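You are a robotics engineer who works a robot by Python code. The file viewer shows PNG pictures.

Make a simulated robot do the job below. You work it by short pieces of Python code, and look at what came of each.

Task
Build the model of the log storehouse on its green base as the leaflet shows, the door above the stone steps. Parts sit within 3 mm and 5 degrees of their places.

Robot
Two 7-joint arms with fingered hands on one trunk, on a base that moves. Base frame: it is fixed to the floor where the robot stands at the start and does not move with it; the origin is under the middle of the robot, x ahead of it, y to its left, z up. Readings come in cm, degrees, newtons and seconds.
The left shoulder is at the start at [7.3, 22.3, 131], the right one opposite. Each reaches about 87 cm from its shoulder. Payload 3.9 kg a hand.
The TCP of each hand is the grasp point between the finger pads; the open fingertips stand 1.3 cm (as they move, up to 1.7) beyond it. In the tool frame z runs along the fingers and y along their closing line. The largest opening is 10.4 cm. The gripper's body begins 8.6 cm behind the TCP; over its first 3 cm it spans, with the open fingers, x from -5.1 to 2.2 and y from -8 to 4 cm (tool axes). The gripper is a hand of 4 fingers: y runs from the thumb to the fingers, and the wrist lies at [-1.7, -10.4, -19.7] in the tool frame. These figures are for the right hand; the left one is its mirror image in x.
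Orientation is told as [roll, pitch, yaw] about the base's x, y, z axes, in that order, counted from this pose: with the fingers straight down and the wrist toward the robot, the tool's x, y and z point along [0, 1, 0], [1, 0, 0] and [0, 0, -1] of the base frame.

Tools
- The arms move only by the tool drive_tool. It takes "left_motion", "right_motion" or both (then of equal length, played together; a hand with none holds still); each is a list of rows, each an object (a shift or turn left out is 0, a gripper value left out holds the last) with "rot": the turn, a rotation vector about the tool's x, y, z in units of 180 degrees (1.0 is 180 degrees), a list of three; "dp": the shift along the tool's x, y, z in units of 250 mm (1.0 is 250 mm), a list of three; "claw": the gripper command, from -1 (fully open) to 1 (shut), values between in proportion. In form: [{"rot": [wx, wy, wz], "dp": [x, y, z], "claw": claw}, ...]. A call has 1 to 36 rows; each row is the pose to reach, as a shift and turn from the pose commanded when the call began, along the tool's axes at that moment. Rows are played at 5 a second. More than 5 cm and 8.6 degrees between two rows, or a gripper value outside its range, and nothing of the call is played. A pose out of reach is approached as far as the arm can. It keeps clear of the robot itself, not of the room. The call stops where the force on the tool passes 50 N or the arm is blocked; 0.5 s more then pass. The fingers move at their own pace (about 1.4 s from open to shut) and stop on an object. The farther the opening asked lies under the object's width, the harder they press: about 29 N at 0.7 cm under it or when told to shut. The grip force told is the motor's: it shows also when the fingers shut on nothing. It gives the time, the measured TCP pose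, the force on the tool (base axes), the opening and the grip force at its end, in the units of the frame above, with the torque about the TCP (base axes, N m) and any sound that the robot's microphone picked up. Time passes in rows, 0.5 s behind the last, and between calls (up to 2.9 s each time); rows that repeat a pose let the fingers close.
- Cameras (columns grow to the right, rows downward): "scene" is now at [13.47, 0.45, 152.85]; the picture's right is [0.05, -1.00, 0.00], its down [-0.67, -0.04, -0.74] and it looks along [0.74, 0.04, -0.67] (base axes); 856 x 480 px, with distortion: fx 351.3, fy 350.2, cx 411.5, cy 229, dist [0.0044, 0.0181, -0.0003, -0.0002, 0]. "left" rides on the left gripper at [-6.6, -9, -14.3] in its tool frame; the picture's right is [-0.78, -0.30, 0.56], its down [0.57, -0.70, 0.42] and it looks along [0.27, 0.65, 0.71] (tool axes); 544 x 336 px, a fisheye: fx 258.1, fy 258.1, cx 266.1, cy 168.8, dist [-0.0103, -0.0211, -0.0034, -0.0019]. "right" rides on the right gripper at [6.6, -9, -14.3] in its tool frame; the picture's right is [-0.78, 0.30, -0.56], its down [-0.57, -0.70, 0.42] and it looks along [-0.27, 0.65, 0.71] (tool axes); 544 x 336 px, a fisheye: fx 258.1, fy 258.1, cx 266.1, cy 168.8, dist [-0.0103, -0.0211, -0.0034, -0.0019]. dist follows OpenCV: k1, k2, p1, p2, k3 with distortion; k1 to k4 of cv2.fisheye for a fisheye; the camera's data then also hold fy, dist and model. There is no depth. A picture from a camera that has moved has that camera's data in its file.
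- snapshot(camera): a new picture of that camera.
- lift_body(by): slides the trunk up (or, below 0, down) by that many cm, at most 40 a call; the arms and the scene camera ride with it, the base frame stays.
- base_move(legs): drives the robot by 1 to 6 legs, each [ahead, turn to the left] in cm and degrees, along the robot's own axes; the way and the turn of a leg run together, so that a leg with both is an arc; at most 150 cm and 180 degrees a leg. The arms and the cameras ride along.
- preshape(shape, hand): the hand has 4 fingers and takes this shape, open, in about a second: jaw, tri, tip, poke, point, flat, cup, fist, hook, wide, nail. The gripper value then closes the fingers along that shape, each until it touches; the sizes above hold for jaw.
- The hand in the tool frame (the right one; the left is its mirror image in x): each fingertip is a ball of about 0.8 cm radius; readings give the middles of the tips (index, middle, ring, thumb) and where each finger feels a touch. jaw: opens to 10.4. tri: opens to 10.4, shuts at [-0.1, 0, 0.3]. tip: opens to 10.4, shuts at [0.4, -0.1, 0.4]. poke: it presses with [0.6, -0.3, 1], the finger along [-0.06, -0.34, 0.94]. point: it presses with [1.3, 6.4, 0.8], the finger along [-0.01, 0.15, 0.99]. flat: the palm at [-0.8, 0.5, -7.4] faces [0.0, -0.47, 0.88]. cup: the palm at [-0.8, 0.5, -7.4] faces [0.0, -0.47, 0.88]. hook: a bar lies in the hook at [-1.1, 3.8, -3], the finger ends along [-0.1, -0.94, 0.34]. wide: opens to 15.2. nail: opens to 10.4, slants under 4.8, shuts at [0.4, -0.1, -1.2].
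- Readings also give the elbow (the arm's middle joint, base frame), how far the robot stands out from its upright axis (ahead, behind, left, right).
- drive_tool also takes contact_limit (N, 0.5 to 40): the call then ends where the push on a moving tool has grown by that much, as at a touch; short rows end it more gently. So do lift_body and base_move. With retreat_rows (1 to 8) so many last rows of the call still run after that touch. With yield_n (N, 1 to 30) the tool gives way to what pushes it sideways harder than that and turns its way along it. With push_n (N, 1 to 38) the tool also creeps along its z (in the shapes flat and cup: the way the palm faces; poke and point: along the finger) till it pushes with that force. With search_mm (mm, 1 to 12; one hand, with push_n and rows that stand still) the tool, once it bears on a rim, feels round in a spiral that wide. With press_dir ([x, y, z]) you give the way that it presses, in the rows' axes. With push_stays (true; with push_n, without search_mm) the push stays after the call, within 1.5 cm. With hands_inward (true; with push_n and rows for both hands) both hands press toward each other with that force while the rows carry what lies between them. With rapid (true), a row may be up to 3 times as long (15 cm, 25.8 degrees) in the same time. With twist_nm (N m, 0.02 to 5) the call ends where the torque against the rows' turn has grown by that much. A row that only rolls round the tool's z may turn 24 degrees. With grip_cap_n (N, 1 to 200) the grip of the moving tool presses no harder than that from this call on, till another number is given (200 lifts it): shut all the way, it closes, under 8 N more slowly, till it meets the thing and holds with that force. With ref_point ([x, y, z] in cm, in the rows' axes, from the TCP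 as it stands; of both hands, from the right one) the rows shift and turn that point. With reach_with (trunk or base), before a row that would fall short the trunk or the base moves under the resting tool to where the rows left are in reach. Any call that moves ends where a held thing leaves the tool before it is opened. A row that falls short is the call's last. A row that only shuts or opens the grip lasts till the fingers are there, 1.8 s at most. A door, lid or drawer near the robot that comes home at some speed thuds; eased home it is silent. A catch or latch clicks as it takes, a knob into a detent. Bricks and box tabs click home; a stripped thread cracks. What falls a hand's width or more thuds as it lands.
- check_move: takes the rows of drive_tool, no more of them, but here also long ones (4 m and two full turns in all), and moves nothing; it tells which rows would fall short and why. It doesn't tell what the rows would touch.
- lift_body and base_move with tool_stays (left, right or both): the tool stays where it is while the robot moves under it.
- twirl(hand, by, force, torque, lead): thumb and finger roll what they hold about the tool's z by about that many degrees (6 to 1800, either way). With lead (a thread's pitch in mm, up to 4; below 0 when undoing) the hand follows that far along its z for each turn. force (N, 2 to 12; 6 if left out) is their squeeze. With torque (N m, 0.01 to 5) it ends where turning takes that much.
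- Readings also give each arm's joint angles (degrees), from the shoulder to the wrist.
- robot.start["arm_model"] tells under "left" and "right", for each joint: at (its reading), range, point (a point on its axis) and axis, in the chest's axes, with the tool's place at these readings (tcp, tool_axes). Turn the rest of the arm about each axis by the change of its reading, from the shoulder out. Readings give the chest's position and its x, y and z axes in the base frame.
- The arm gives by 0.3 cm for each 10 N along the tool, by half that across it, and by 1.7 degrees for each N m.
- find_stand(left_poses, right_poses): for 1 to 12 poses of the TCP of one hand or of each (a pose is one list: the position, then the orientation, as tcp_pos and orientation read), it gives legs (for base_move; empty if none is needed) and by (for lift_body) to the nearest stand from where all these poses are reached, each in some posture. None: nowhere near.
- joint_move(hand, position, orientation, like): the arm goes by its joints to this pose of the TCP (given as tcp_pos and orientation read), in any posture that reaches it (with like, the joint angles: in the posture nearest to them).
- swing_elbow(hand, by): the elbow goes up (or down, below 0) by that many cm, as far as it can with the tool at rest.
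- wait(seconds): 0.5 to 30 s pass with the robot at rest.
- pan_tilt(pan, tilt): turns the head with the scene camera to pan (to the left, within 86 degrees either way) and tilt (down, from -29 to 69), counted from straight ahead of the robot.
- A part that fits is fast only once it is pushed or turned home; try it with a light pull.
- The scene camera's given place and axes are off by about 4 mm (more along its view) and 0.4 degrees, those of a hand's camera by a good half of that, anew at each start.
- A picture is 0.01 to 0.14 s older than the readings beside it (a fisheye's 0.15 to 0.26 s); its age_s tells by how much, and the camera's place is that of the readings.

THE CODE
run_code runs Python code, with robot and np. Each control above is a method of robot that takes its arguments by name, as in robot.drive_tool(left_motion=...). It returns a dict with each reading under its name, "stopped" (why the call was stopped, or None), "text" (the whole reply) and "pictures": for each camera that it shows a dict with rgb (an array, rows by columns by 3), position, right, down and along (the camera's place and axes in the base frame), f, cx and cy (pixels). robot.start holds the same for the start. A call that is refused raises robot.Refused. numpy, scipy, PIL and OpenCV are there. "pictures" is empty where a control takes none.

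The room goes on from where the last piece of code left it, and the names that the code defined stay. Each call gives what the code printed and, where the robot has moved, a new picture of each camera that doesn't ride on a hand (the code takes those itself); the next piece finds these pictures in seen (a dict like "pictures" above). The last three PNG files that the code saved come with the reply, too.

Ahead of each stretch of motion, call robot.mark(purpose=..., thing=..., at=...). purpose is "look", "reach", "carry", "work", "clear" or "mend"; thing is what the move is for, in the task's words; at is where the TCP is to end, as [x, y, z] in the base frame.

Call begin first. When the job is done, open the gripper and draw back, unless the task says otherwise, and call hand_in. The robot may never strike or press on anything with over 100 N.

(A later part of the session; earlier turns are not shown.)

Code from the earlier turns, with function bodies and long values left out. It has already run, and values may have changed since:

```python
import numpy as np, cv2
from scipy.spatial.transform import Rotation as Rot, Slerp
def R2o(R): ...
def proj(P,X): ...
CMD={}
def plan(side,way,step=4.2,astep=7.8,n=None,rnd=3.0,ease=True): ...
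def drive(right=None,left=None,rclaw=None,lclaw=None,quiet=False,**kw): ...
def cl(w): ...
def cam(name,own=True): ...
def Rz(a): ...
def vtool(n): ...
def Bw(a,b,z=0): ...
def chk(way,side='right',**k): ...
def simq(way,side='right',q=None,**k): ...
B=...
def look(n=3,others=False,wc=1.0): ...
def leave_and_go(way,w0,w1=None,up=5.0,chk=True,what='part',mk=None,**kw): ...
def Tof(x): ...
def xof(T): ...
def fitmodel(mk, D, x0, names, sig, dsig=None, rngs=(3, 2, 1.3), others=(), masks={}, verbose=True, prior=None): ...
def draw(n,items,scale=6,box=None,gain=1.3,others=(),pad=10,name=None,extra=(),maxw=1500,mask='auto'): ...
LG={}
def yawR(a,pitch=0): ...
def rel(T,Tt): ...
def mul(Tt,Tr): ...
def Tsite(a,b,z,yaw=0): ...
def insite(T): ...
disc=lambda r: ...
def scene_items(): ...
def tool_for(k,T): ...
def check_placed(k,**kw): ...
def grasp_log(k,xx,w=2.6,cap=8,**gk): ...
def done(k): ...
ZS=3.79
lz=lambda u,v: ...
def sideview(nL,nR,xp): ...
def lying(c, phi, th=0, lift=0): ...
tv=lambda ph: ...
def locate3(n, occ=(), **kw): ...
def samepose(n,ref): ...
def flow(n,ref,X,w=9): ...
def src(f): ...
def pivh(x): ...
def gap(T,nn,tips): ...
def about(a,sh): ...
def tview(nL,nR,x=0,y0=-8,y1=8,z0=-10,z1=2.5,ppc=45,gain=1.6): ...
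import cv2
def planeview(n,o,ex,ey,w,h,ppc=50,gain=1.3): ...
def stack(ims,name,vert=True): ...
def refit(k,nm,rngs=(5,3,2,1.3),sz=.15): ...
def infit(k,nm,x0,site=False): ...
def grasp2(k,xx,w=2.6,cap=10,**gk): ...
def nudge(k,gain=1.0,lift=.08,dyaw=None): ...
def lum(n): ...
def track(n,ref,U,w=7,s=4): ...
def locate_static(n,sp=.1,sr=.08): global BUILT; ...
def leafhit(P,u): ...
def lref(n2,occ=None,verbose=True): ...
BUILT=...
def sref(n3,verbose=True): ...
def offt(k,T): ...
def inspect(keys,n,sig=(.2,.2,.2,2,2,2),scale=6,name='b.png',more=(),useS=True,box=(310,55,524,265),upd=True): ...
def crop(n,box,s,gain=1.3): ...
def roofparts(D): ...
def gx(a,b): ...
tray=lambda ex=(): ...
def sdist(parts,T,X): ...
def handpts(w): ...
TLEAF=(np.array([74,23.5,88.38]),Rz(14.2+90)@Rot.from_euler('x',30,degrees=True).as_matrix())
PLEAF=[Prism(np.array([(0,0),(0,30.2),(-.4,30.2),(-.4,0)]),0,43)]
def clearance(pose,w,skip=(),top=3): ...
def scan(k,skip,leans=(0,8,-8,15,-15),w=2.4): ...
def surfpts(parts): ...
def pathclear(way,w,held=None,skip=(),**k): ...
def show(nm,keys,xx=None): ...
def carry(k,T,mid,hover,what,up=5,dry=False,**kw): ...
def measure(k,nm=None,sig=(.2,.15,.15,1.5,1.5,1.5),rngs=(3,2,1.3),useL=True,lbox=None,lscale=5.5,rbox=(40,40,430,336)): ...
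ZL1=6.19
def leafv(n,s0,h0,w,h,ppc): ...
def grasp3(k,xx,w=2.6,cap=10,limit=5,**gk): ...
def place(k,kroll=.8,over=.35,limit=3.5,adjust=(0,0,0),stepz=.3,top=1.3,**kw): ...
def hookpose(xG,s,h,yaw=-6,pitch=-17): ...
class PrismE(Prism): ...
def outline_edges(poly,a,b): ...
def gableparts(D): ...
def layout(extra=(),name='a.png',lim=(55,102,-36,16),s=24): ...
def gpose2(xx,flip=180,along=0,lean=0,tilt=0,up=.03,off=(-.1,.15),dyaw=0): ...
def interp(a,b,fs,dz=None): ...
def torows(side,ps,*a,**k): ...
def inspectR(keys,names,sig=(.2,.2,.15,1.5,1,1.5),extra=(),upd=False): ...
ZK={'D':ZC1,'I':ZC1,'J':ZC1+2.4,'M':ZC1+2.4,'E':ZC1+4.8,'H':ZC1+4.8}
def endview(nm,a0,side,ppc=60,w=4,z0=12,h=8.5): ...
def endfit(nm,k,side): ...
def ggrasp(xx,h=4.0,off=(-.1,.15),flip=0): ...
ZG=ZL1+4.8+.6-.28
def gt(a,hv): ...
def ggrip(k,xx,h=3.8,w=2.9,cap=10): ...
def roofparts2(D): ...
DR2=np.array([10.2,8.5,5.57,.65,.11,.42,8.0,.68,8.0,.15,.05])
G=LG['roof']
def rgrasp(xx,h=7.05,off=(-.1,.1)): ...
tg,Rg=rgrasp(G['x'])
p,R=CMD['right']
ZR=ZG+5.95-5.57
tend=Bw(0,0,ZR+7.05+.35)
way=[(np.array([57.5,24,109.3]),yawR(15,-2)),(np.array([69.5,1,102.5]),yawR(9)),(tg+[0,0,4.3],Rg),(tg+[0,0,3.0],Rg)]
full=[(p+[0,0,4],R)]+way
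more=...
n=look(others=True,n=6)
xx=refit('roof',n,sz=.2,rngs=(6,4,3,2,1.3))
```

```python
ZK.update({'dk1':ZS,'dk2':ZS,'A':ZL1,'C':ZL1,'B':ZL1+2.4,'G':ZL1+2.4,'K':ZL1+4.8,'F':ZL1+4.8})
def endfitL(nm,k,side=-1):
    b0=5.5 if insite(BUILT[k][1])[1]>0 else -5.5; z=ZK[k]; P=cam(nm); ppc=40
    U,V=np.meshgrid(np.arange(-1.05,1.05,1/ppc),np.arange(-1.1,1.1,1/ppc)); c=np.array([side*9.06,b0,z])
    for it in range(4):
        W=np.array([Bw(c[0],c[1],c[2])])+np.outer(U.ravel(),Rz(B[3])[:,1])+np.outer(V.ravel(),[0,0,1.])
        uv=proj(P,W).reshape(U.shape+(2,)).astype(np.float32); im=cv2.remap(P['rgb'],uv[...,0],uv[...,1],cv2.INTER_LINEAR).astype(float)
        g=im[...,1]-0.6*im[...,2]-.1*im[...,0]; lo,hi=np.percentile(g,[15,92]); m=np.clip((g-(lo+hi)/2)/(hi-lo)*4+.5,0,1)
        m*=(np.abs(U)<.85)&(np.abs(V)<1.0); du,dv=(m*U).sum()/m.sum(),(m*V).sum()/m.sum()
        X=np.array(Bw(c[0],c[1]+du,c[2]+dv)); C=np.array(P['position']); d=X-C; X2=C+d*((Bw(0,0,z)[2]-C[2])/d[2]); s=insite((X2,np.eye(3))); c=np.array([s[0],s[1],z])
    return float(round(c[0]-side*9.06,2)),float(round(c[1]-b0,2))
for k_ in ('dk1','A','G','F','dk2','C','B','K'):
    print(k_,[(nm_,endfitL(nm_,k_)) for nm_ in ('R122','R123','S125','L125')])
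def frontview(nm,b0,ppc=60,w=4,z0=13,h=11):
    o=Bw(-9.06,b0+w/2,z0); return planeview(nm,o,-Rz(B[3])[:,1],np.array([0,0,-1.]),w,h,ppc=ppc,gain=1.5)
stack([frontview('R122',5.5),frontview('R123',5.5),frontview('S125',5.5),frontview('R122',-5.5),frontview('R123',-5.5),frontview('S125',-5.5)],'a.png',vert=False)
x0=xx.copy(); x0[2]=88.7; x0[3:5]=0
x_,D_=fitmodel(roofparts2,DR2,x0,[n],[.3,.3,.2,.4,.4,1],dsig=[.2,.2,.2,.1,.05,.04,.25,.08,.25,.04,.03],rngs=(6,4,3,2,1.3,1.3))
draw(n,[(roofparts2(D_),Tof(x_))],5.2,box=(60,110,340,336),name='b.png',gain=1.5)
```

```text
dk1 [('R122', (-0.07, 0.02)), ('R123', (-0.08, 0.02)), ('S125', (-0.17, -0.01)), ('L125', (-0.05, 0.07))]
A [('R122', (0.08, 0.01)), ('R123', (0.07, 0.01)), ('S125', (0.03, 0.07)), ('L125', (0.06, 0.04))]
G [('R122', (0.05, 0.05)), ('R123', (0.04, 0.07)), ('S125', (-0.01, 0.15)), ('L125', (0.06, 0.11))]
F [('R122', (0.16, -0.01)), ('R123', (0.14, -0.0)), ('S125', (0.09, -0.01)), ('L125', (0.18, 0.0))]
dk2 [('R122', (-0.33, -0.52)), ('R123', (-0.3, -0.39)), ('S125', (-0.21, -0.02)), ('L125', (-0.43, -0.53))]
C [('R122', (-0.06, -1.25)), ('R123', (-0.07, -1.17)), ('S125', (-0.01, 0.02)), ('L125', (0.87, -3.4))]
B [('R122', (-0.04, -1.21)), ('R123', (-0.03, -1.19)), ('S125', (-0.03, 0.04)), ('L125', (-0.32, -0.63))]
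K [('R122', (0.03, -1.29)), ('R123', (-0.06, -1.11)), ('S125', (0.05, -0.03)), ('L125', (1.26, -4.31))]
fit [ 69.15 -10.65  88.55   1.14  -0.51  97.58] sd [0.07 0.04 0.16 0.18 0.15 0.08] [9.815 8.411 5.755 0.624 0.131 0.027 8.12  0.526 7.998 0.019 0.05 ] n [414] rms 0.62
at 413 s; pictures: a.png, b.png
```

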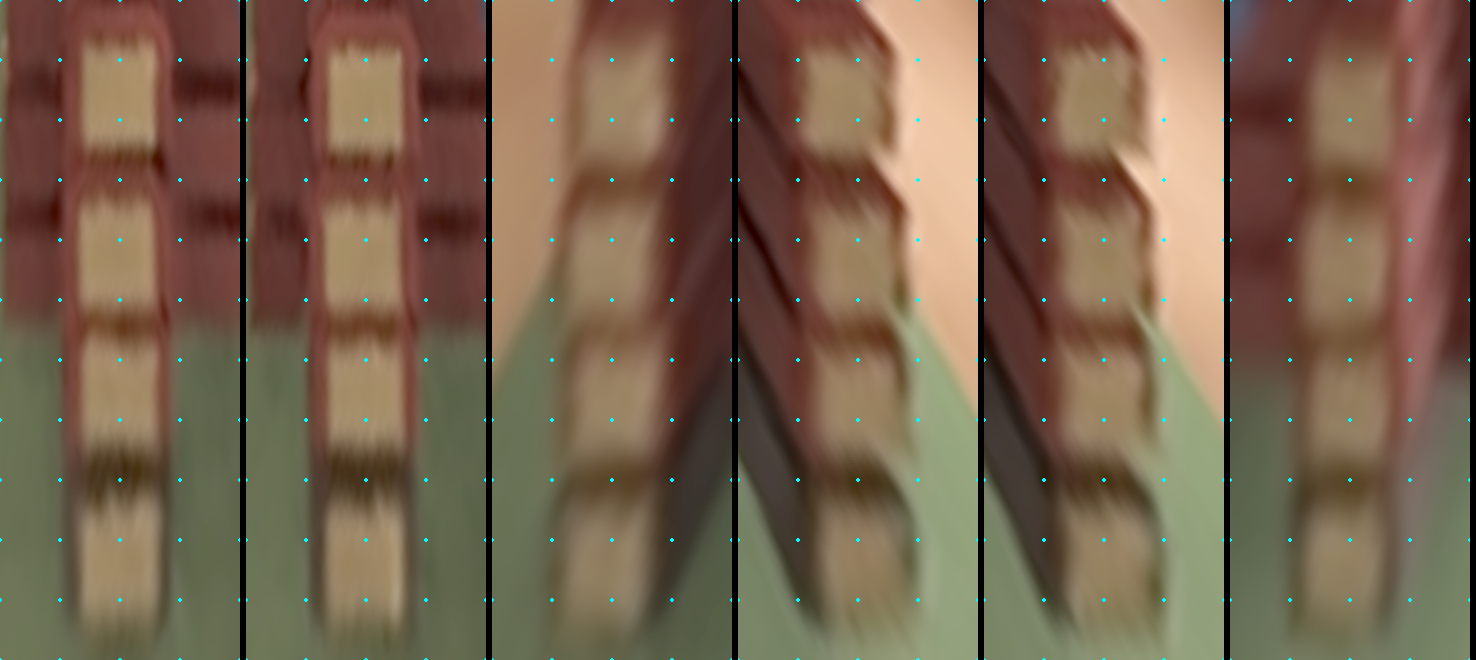

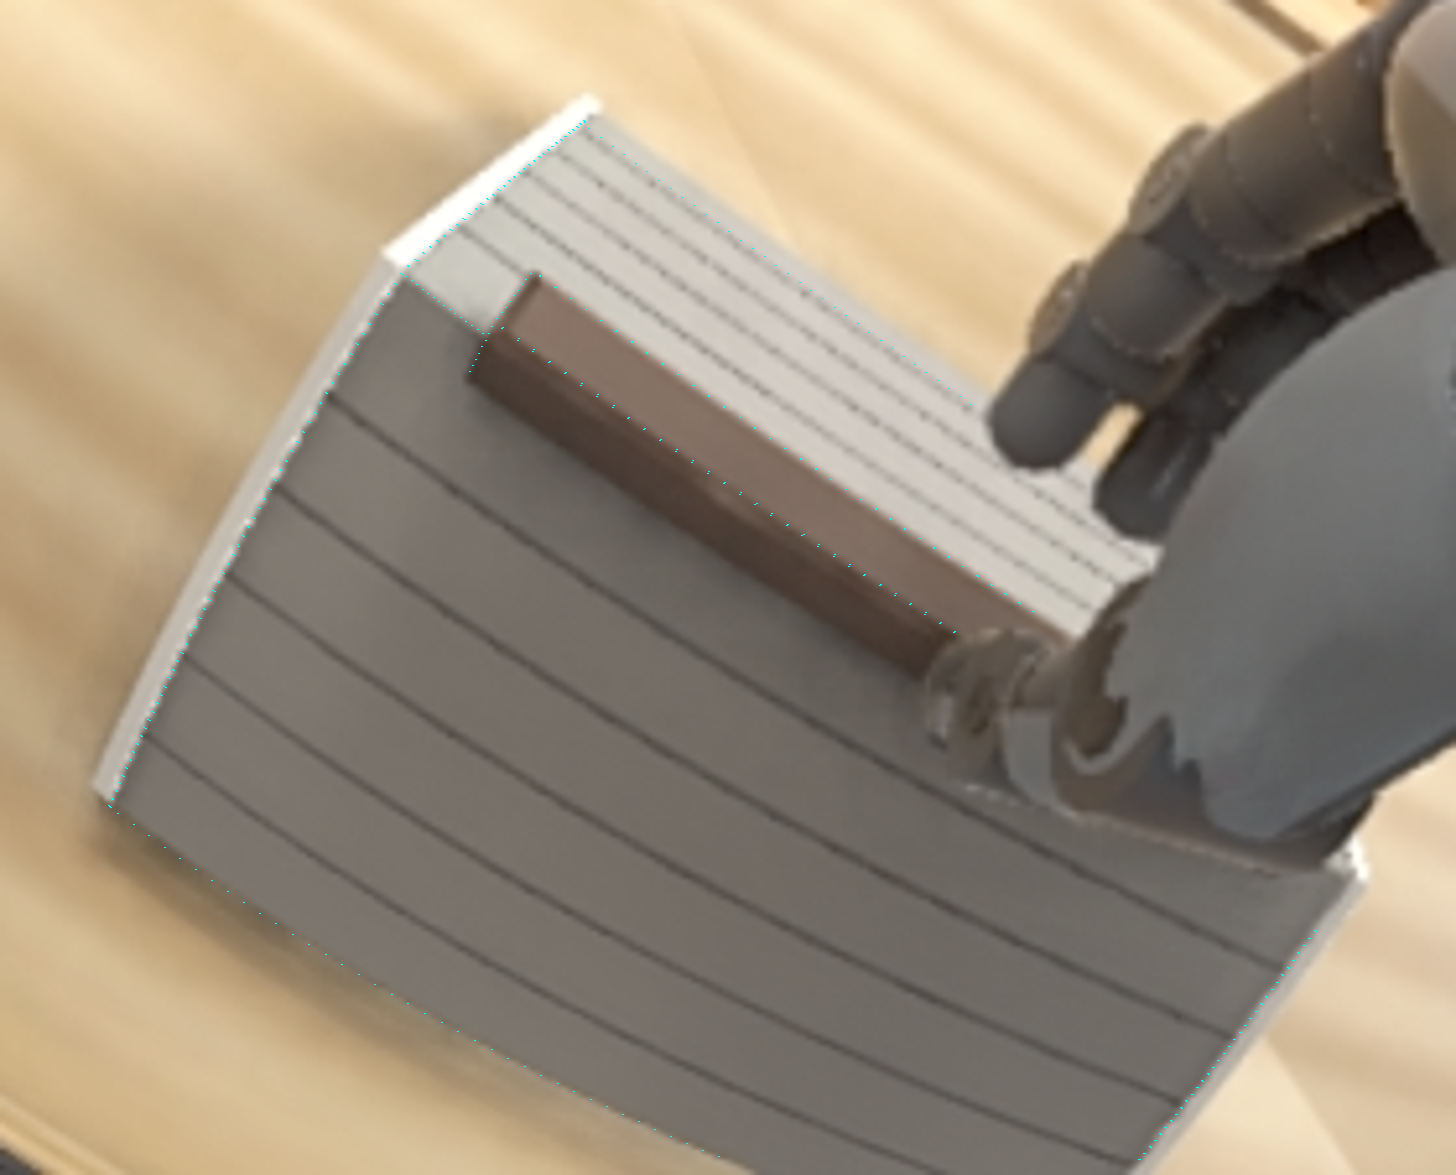

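```python
x0=np.array([69.15,-10.62,88.55,0.5,0,97.5])
dsg=[.2,.2,.2,.05,.03,.001,.25,.06,.25,.001,.001]
x_,D_=fitmodel(roofparts2,DR2,xx,[n],[.3,.3,.3,.6,.4,1],dsig=dsg,rngs=(2,1.5,1.3,1.3))
draw(n,[(roofparts2(D_),Tof(x_))],5.2,box=(60,110,340,336),name='a.png',gain=1.0)
print(np.round(cam(n)['position'],1))
for nm_ in ('R105','R106','R107'):
    xa,Da=fitmodel(roofparts2,D_,np.array([69.1,-10.75,88.7,.4,0,97.2]),[nm_],[.3,.3,.3,.6,.4,1],rngs=(6,4,3,2,1.5,1.3,1.3))
```

```text
fit [ 69.14 -10.44  88.49   1.4   -0.69  97.74] sd [0.08 0.04 0.19 0.21 0.17 0.09] [10.06   8.42   5.717  0.659  0.119  0.42   7.95   0.652  7.906  0.15   0.05 ] n [391] rms 0.36
[ 59.5  -5.3 113.4]
fit [ 69.1  -10.85  88.97   0.05   0.53  97.11] sd [0.01 0.01 0.03 0.05 0.09 0.05]  n [354] rms 0.4
fit [ 69.09 -10.79  88.9    0.05   0.69  97.07] sd [0.01 0.01 0.02 0.05 0.07 0.04]  n [350] rms 0.41
fit [ 69.12 -10.82  88.77  -0.22   0.45  97.23] sd [0.01 0.   0.01 0.14 0.04 0.06]  n [320] rms 0.45
at 413 s; pictures: a.png
```

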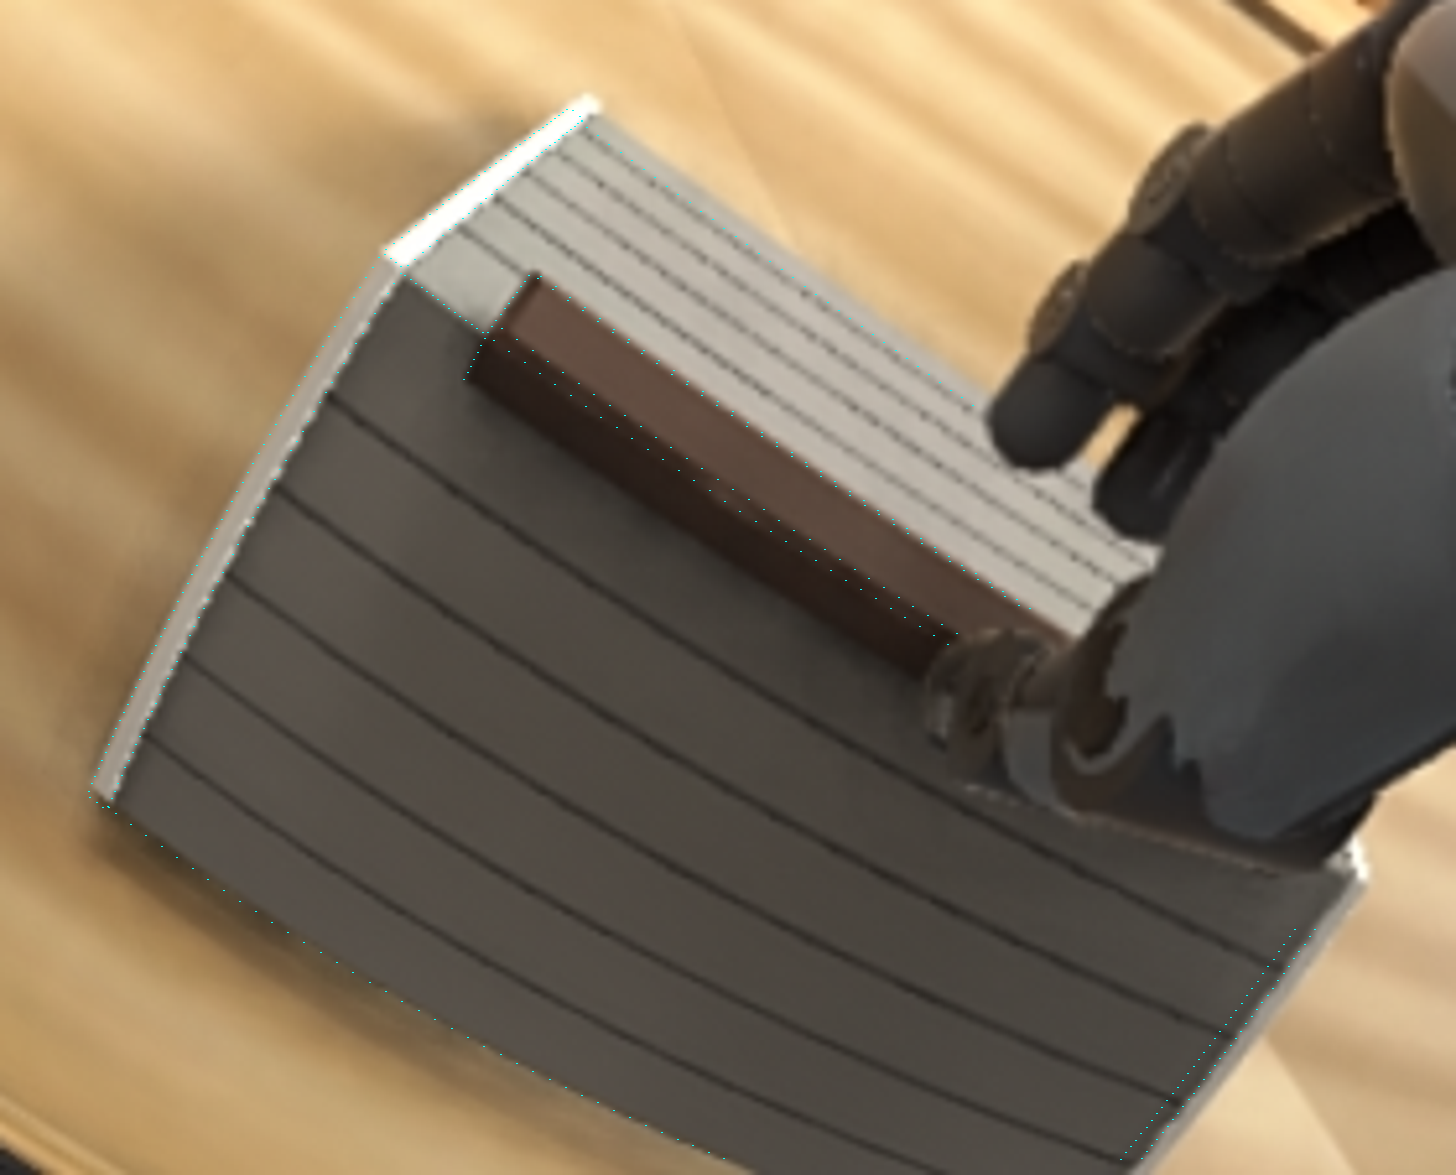

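```python
from scipy.optimize import least_squares
def rpts(d):
    L,Wt,ze,Ha,bb,bl,bw,bz,zb=d
    return {'+of':(L,-Wt,ze),'+if':(L-bb,-Wt,ze),'+oa':(L,0,Ha),'+ia':(L-bb,0,Ha),'+on':(L,Wt,ze),'+in':(L-bb,Wt,ze),
            '-of':(-L,-Wt,ze),'-if':(-L+bb,-Wt,ze),'-oa':(-L,0,Ha),'-ia':(-L+bb,0,Ha),'-on':(-L,Wt,ze),'-in':(-L+bb,Wt,ze),
            '+bf':(bl,-bw,bz),'+bn0':(bl,bw,zb),'-bf':(-bl,-bw,bz),'-bn':(-bl,bw,bz)}
OB={'R125':((60,110),5.2,{'+of':(590,93),'+if':(602,106),'+oa':(383,252),'+ia':(402,268),'+on':(92,783),'+in':(112,798),'-oa':(1368,877),'+bf':(535,272),'+bn0':(468,378)}),
    'R105':((30,140),5.5,{'-of':(235,54),'-if':(219,70),'-oa':(753,360),'-ia':(730,393),'-on':(1178,808),'-in':(1160,832),'-bf':(581,469),'-bn':(701,567)}),
    'R106':((60,130),5.5,{'-oa':(662,320),'-ia':(628,364),'-on':(1150,893),'-in':(1132,920),'-bf':(421,456),'-bn':(602,598)})}
d0=np.array([10.2,8.9,.65,6.5,.42,8,.68,7.85,5.9]); xb=np.array([69.1,-10.75,88.72,0,0,97.3])
def fun(v):
    d=v[:9]; x=v[9:15]; r=list((d-d0)/[.5,.5,.05,.4,.2,.5,.2,.4,.3])+list((x-xb)/[1,1,.1,.05,.05,2])
    for i,(nm_,(o,s,pts)) in enumerate(OB.items()):
        dx=v[15+6*i:21+6*i]; T=Tof(x+dx); r+=list(dx/[.12,.12,.15,.3,.3,.3]); Q=rpts(d)
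        X=T[0]+np.array([Q[k] for k in pts])@T[1].T; uv=np.array(list(pts.values()))/s+o-.5
        r+=list(((proj(cam(nm_),X)-uv)/.45).ravel())
    return np.array(r)
sol=least_squares(fun,np.r_[d0,xb,np.zeros(18)]); v=sol.x; sd=np.sqrt(np.diag(np.linalg.inv(sol.jac.T@sol.jac)))
print(v[:9].round(2),sd[:9].round(2)); print(v[9:15].round(2)); print(v[15:].reshape(3,6).round(2)); print(np.abs(sol.fun).max().round(1),(sol.fun**2).mean().round(2))
```

```text
[10.19  8.92  0.66  6.41  0.42  8.01  0.7   7.48  6.06] [0.06 0.06 0.05 0.08 0.02 0.06 0.01 0.11 0.11]
[ 69.19 -10.71  88.76  -0.01   0.    97.08]
[[ 0.19  0.1  -0.05 -0.24  0.33  0.05]
 [-0.09 -0.08  0.06 -0.   -0.19  0.  ]
 [-0.1  -0.02  0.09 -0.03 -0.07 -0.06]]
1.6 0.34
at 413 s; pictures: none, as the robot has not moved
```

```python
DR2=np.array([10.19,8.495,5.476,.72,.065,.42,8.0,.70,7.66,.17,.03])
G=LG['roof']; G['D']=DR2; G['parts']=roofparts2(DR2)
xba=v[9:15]+v[15:21]
xx,_=fitmodel(roofparts2,DR2,xba,[n],[.15,.15,.15,.4,.4,.5],rngs=(1.5,1.3,1.2))
draw(n,[(G['parts'],Tof(xx))],5.2,box=(60,110,340,336),name='a.png',gain=1.0)
```

```text
fit [ 69.28 -10.63  88.76   0.2    0.29  97.26] sd [0.01 0.01 0.01 0.08 0.12 0.08]  n [424] rms 0.4
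at 413 s; pictures: a.png
```

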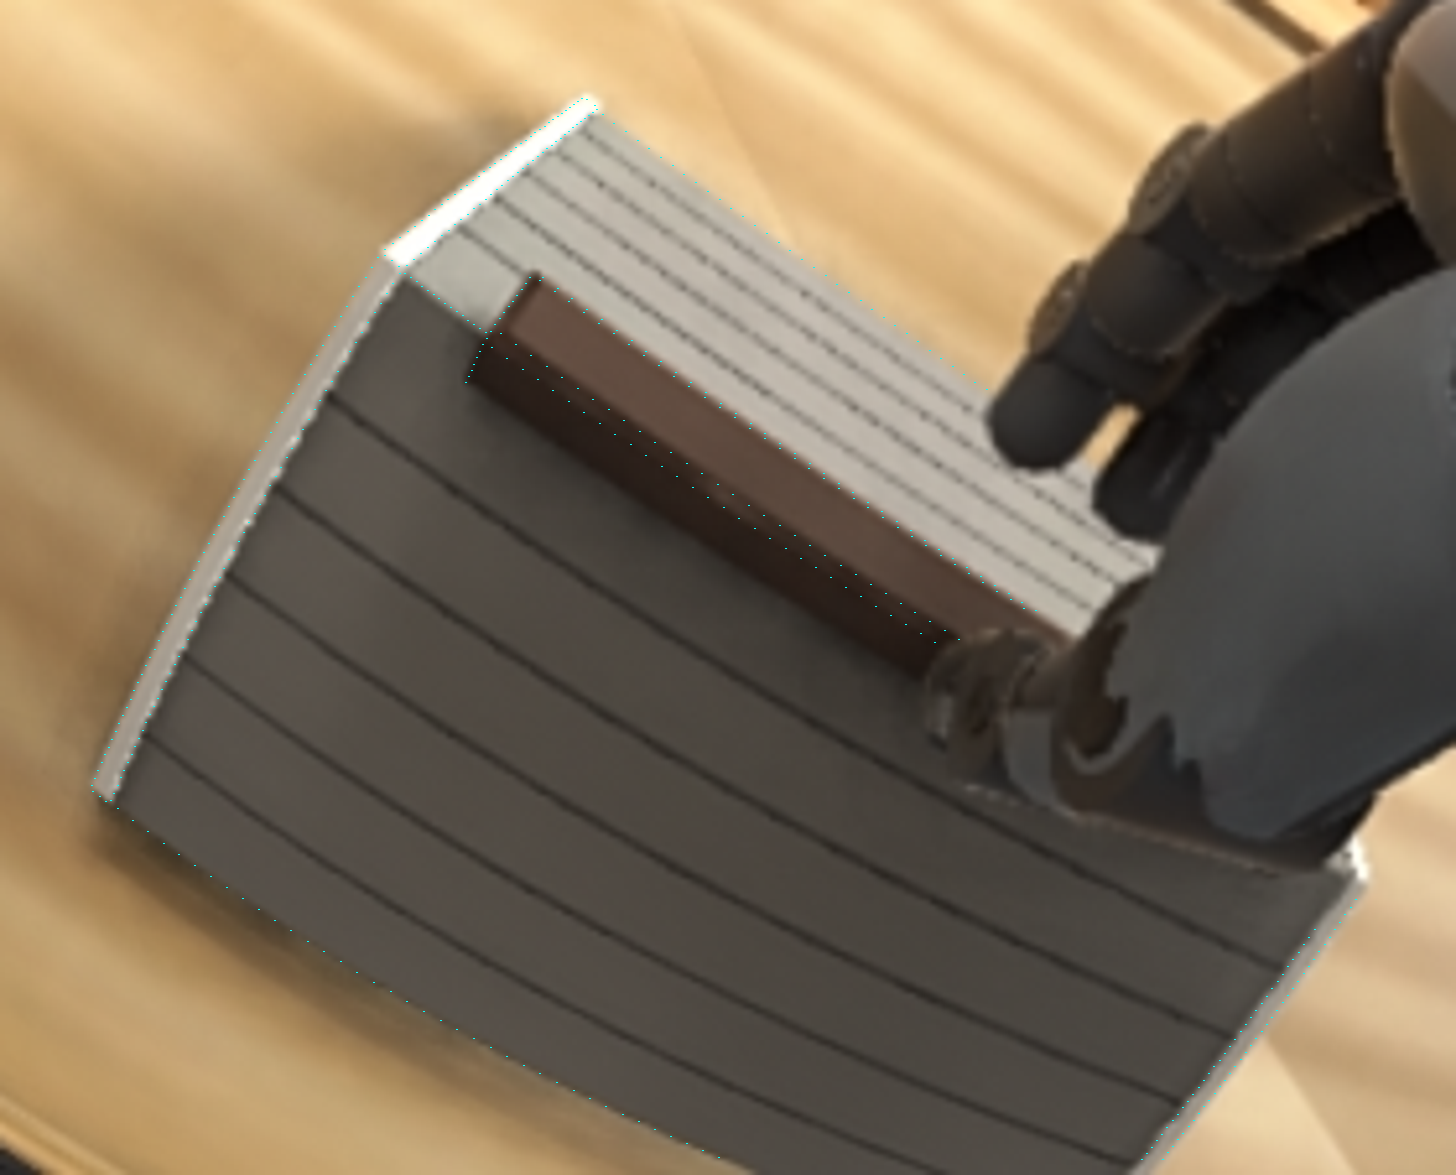

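```python
xx[3:5]=0; xx[2]=88.74; G['x']=xx.copy()
tg,Rg=rgrasp(xx,6.8,off=(-.1,.08)); print(tg.round(2),clearance((tg,Rg),2.4),clearance((tg,Rg),1.3))
ps=[(tg+[0,0,z],Rg) for z in (2.0,1.0,.3,0)]
r=drive(right=ps+[ps[-1]]*3,rclaw=[cl(2.45)]*4+[1,1,1],grip_cap_n=15,contact_limit=4)
n=look(others=False,n=6)
def rfit(n,x0,names=None,sig=(.2,.2,.2,1.5,1,1.5),oth=()):
    x,_=fitmodel(roofparts2,DR2,x0,names or [n],sig,rngs=(2,1.5,1.3,1.2),others=oth); return x
x=rfit(n,xx); G['inh']=rel(Tof(x),vtool(n)); print('in hand',G['inh'][0].round(2),Rot.from_matrix(G['inh'][1]).as_euler('xyz',degrees=True).round(1))
draw(n,[(G['parts'],Tof(x))],4.2,box=(30,70,370,336),name='a.png',gain=1.2)
```

```text
[ 69.19 -10.54  95.89] [(0.44, 'roof', 'index'), (32.69, 'leaflet', 'index'), (33.13, 'g2', 'camera')] [(-0.11, 'roof', 'index'), (32.78, 'leaflet', 'index'), (33.13, 'g2', 'camera')]
t 416.8 stop None | right [69.18, -10.48, 95.86] [0.0, 0.0, 6.9] F [0.2, -0.1, 0.1] T [0.02, -0.04, 0.03] w 0.85 f 14.8
   q [-39.2, 67.2, -17.8, 129.4, -5.4, -51.7, 86.3] elbow [42.27, -40.01, 129.73] tips [[0.77, 1.04, 0.46], [-1.04, 1.14, 0.46], [-3.01, -0.56, -6.31], [0.02, -1.4, 0.27]] chest z 138.97
   > left_mean force: [-0.04, -0.05, 0.23]
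   > right_mean force: [-0.14, -0.09, 0.03]
   > right_touch: [[0.86, 0.52, 0.41], [-1.09, 0.47, 0.36], -, [-0.09, -0.91, 0.35]]
   > right joints allow a turn about the tool's z of: [80.0, -350.0]
   meas-cmd [-0.01  0.06 -0.03] [ 0.    0.   -0.36]
R126 tool [ 69.18 -10.48  95.85] [0.01 0.08 6.9 ]  vs cmd [-0.01  0.07 -0.04] [ 0.    0.08 -0.35]
fit [ 69.25 -10.63  88.81   0.25   0.35  96.97] sd [0.01 0.   0.01 0.07 0.09 0.06]  n [425] rms 0.41
in hand [-0.13  0.06  7.06] [-179.8   -0.4   -0.1]
at 417 s; pictures: scene, a.png
```

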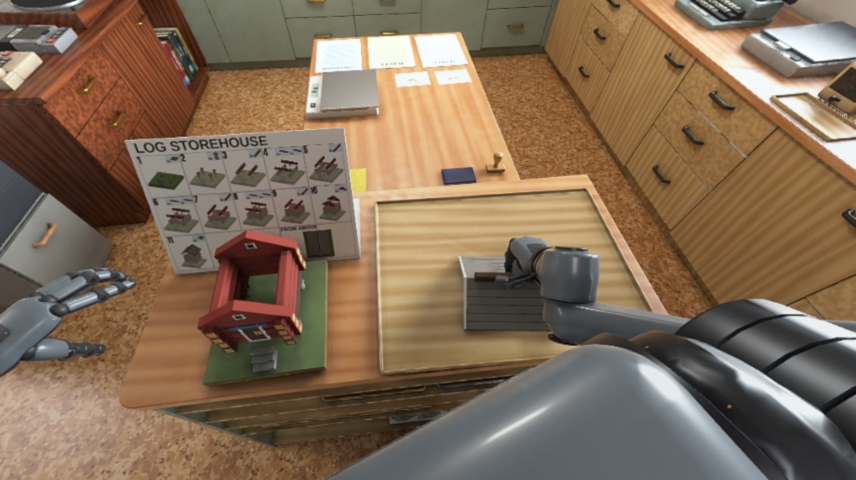

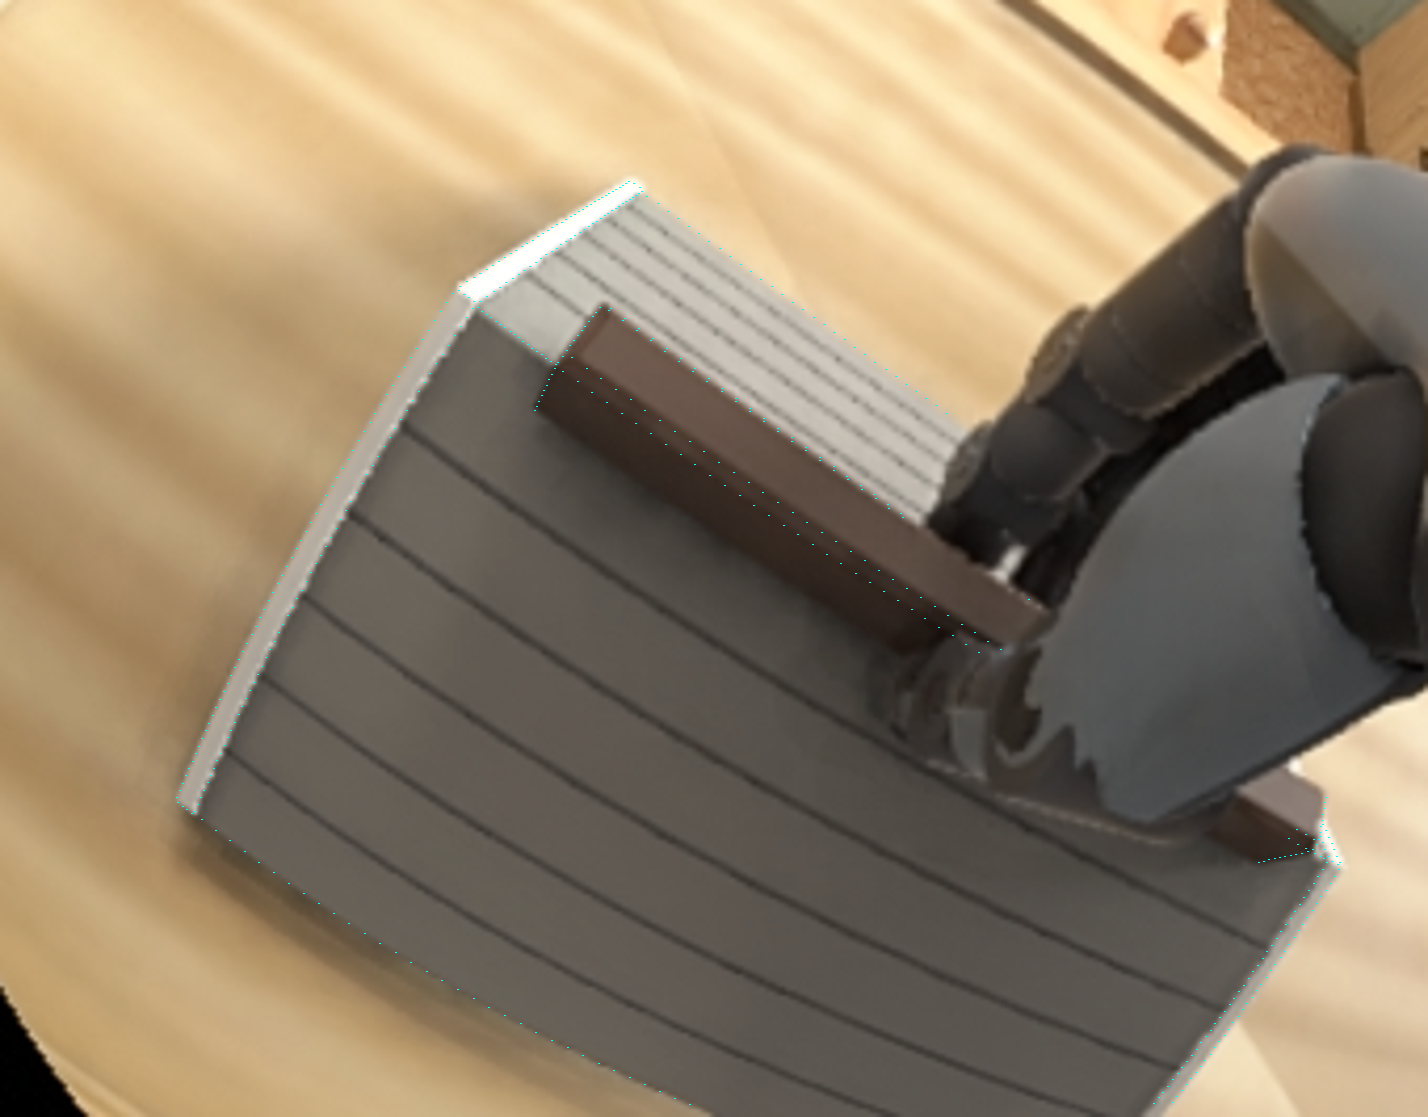

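```python
ZR=ZG+5.95-5.476
Tt=Tsite(0.02,0.05,ZR,180); pt,Rt=tool_for('roof',Tt); print(pt.round(2),R2o(Rt).round(1))
p,R=CMD['right']
midr=[(np.array([72,1,105.]),yawR(40)),(np.array([65.5,15,116.]),yawR(88)),(pt+[1.2,-4.5,7.3],Rt)]
wayr=[(p+[0,0,3.2],R)]+midr+[(pt+[0,0,5],Rt),(pt+[0,0,2.2],Rt)]
pathclear(wayr,1.0,held='roof',rnd=3); print(chk(wayr+[(pt,Rt)],rnd=3))
robot.mark(purpose='carry',thing='roof',at=pt.round(1).tolist())
r=drive(right=[(p+[0,0,z],R) for z in (.3,1.0,1.9,2.5,2.5,2.5)])
n=look(others=False,n=6); x=rfit(n,xof(mul(vtool(n),G['inh']))); G['inh']=rel(Tof(x),vtool(n)); print('in hand',G['inh'][0].round(2),Rot.from_matrix(G['inh'][1]).as_euler('xyz',degrees=True).round(1))
draw(n,[(G['parts'],Tof(x))],4.2,box=(30,70,370,336),name='a.png',gain=1.2)
```

```text
[ 57.72  38.43 109.23] [  0.4  -0.2 105.4]
clear [(1.7, 'g2', 'held', '34/44'), (1.8, 'g1', 'held', '34/44'), (2.9, 'K', 'held', '43/44'), (3.0, 'F', 'held', '43/44'), (3.1, 'E', 'held', '43/44')]
every row is in reach
right fingertips at the last pose, as now bent (base frame): [[56.5, 39.2, 108.9], [58.3, 39.7, 108.9], [60.7, 38.5, 115.6], [58.0, 37.0, 109.0]]
t 418.1 stop None | right [69.2, -10.53, 98.36] [0.0, 0.1, 6.9] F [-0.7, -0.2, -1.2] T [-0.02, -0.03, -0.01] w 0.85 f 14.8
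   q [-42.3, 70.5, -13.4, 133.6, -2.2, -53.1, 86.5] elbow [42.51, -40.51, 131.74] tips [[0.77, 1.04, 0.46], [-1.04, 1.14, 0.46], [-3.04, -0.51, -6.39], [0.02, -1.4, 0.27]] chest z 139.01
   > left_mean force: [0.4, -0.14, -0.25]
   > right_mean force: [-0.45, -0.23, -1.01]
   > right_touch: [[0.82, 0.56, 0.4], [-1.11, 0.47, 0.47], -, [-0.03, -0.93, 0.29]]
   > right joints allow a turn about the tool's z of: [70.0, -360.0]
   meas-cmd [ 0.02 -0.03 -0.01] [-0.01  0.02 -0.  ]
R127 tool [ 69.2  -10.54  98.53] [-0.02  0.07  6.88]  vs cmd [ 0.02 -0.03  0.16] [-0.03 -0.01 -0.02]
fit [ 69.2  -10.69  91.36   0.69   0.57  97.01] sd [0.01 0.   0.01 0.07 0.09 0.06]  n [420] rms 0.39
in hand [-0.17 -0.    7.05] [-179.4   -0.6   -0.1]
at 418 s; pictures: scene, a.png
```

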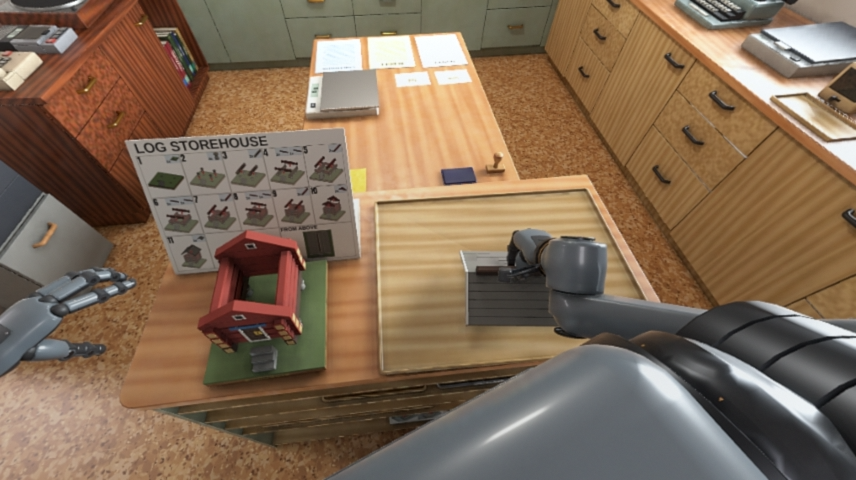

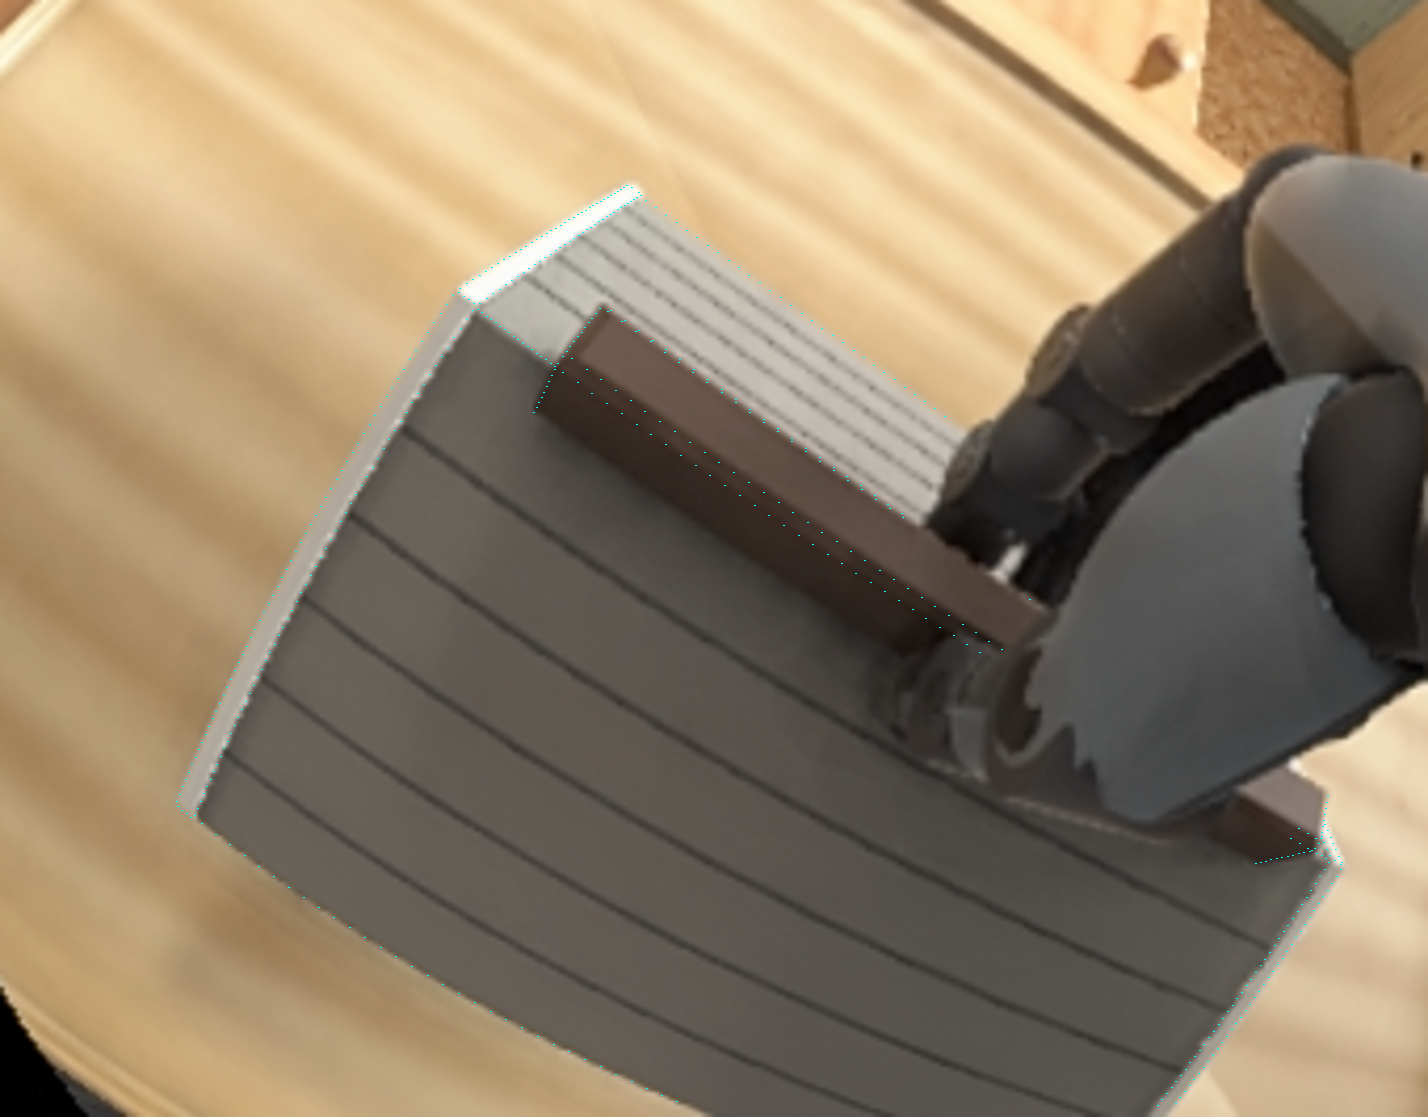

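```python
pt,Rt=tool_for('roof',Tt); p,R=CMD['right']
midr=[(np.array([72,0,105.]),yawR(38)),(np.array([65.5,14,116.5]),yawR(88)),(pt+[1.2,-4.5,8.0],Rt)]
wayr=[(p+[0,0,1.0],R)]+midr+[(pt+[0,0,5.5],Rt),(pt+[0,0,2.4],Rt)]
ps,_=plan('right',wayr,step=1.0,astep=2,rnd=3)
HP=np.vstack([BUILT[k][1][0]+surfpts(BUILT[k][0])@BUILT[k][1][1].T for k in ('g1','g2','K','F','E','H')])
Qr=surfpts(G['parts']); res=[]
for i,ps_ in enumerate(ps):
    T=mul(ps_,G['inh']); X=T[0]+Qr@T[1].T
    res.append((sdist(G['parts'],T,HP).min(),sdist(PLEAF,TLEAF,X).min(),np.linalg.norm(X-np.array([53,54,108]),axis=1).min()))
res=np.array(res); print(res.min(0).round(1),res.argmin(0),len(res)); print(res[::4,0].round(1))
print(chk(wayr,rnd=3)); print(simq(wayr,rnd=3)[::2].round(0))
```

```text
[2.  8.9 7.4] [71 40 68] 72
[32.3 30.6 27.6 24.1 20.9 18.  15.6 13.9 12.2 10.4  9.5  7.9  6.2  4.6  2.6  3.   4.3  3.5]
every row is in reach
right fingertips at the last pose, as now bent (base frame): [[56.5, 39.2, 111.3], [58.3, 39.7, 111.3], [60.6, 38.6, 118.0], [57.9, 37.0, 111.4]]
[[-43.  72. -12. 135.  -0. -53.  85.   0.  43. -41. 133.]
 [-35.  81. -13. 137.   9. -48.  77.   0.  48. -40. 135.]
 [-22.  89. -19. 137.  22. -42.  66.   0.  52. -38. 137.]
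 [-10.  94. -23. 141.  35. -38.  52.   0.  54. -37. 140.]
 [ -6.  62. -10. 142.  52. -66.  14.   0.  52. -34. 125.]
 [  8.  62. -14. 141.  64. -71.   5.   0.  56. -30. 125.]
 [ 24.  54. -27. 135.  65. -75.   3.   0.  61. -24. 124.]
 [ 37.  43. -37. 126.  63. -77.   3.   0.  63. -16. 123.]
 [ 47.  32. -44. 114.  62. -76.   0.   0.  63.  -8. 124.]
 [ 48.  25. -50. 105.  57. -71.  -1.   0.  62.  -5. 123.]]
at 418 s; pictures: scene
```

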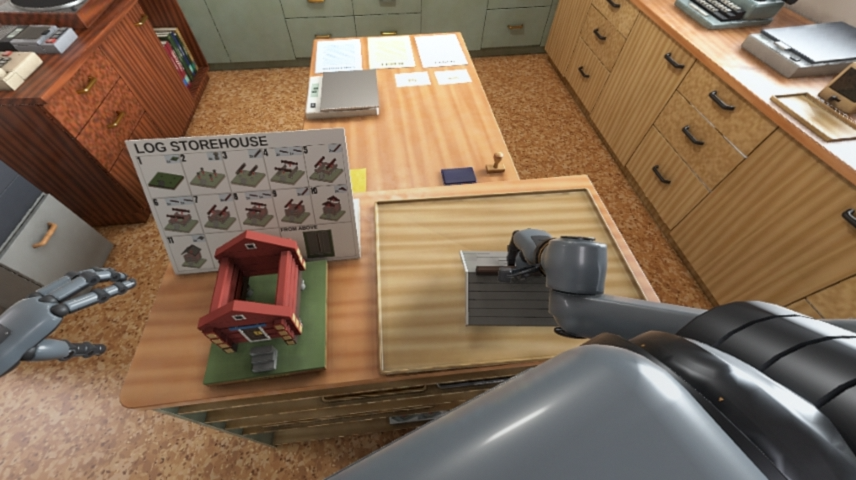

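```python
midr=[(np.array([74,0,104.5]),yawR(38)),(np.array([67.5,14,116.]),yawR(88)),(pt+[1.2,-4.5,8.0],Rt)]
wayr=[(p+[0,0,1.0],R)]+midr+[(pt+[0,0,5.5],Rt),(pt+[0,0,2.4],Rt)]
ps,_=plan('right',wayr,step=1.0,astep=2,rnd=3); res=[]
for ps_ in ps:
    T=mul(ps_,G['inh']); X=T[0]+Qr@T[1].T; res.append((sdist(G['parts'],T,HP).min(),sdist(PLEAF,TLEAF,X).min()))
res=np.array(res); print(res.min(0).round(1),simq(wayr,rnd=3)[:,3].max()); assert res[:,0].min()>1.8 and res[:,1].min()>4
ps,_=plan('right',wayr,step=3.5,astep=7,rnd=3); ps=ps+[ps[-1]]*2; print(len(ps))
t_=robot.check_move(right_motion=torows('right',ps))['text']; assert 'every row is in reach' in t_
G['target']=Tt
r=drive(right=ps)
n=look(others=True,n=8); n2='L'+n[1:]; n3='S'+n[1:]; lref(n2,verbose=False); sref(n3,verbose=False)
x=rfit(n,xof(mul(vtool(n),G['inh']))); G['inh']=rel(Tof(x),vtool(n)); print('in hand',G['inh'][0].round(2),offt('roof',Tof(x)))
its=[(G['parts'],Tof(x))]+scene_items()
draw(n,its,3.0,box=(20,20,470,336),name='a.png',gain=1.4); draw(n2,its,5,box=(250,0,520,260),name='b.png',gain=1.6)
```

```text
[2.  7.3] 139.62521920218342
24
t 423.2 stop None | right [57.43, 38.25, 111.6] [0.3, -0.9, 105.5] F [-0.5, 0.6, -1.4] T [0.0, 0.0, 0.01] w 0.85 f 15.0
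   q [55.8, 33.5, -60.2, 106.6, 63.3, -60.1, 4.0] elbow [64.76, -6.61, 127.55] tips [[0.77, 1.04, 0.46], [-1.04, 1.14, 0.46], [-3.06, -0.42, -6.44], [-0.09, -1.42, 0.15]] chest z 138.98
   > left_mean force: [-0.05, 0.18, 0.64]
   > right_mean force: [0.01, -0.08, -1.28]
   > right_touch: [[0.71, 0.59, 0.43], [-1.08, 0.49, 0.43], -, [-0.04, -0.79, 0.25]]
   > right joints allow a turn about the tool's z of: [100.0, -170.0]
   meas-cmd [-0.28 -0.18 -0.01] [ 0.34 -0.17  0.13]
R128 tool [ 57.58  38.34 111.65] [  0.24  -1.01 105.59]  vs cmd [-0.12 -0.09  0.04] [ 0.45 -0.2   0.22]
fit [  57.72   38.36  104.61    0.74    0.63 -165.87] sd [0.   0.01 0.01 0.07 0.08 0.06]  n [406] rms 0.39
in hand [-0.18 -0.15  7.01] [-0.1  -0.15  2.44  0.74  0.63 -1.37]
at 423 s; pictures: scene, a.png, b.png
```

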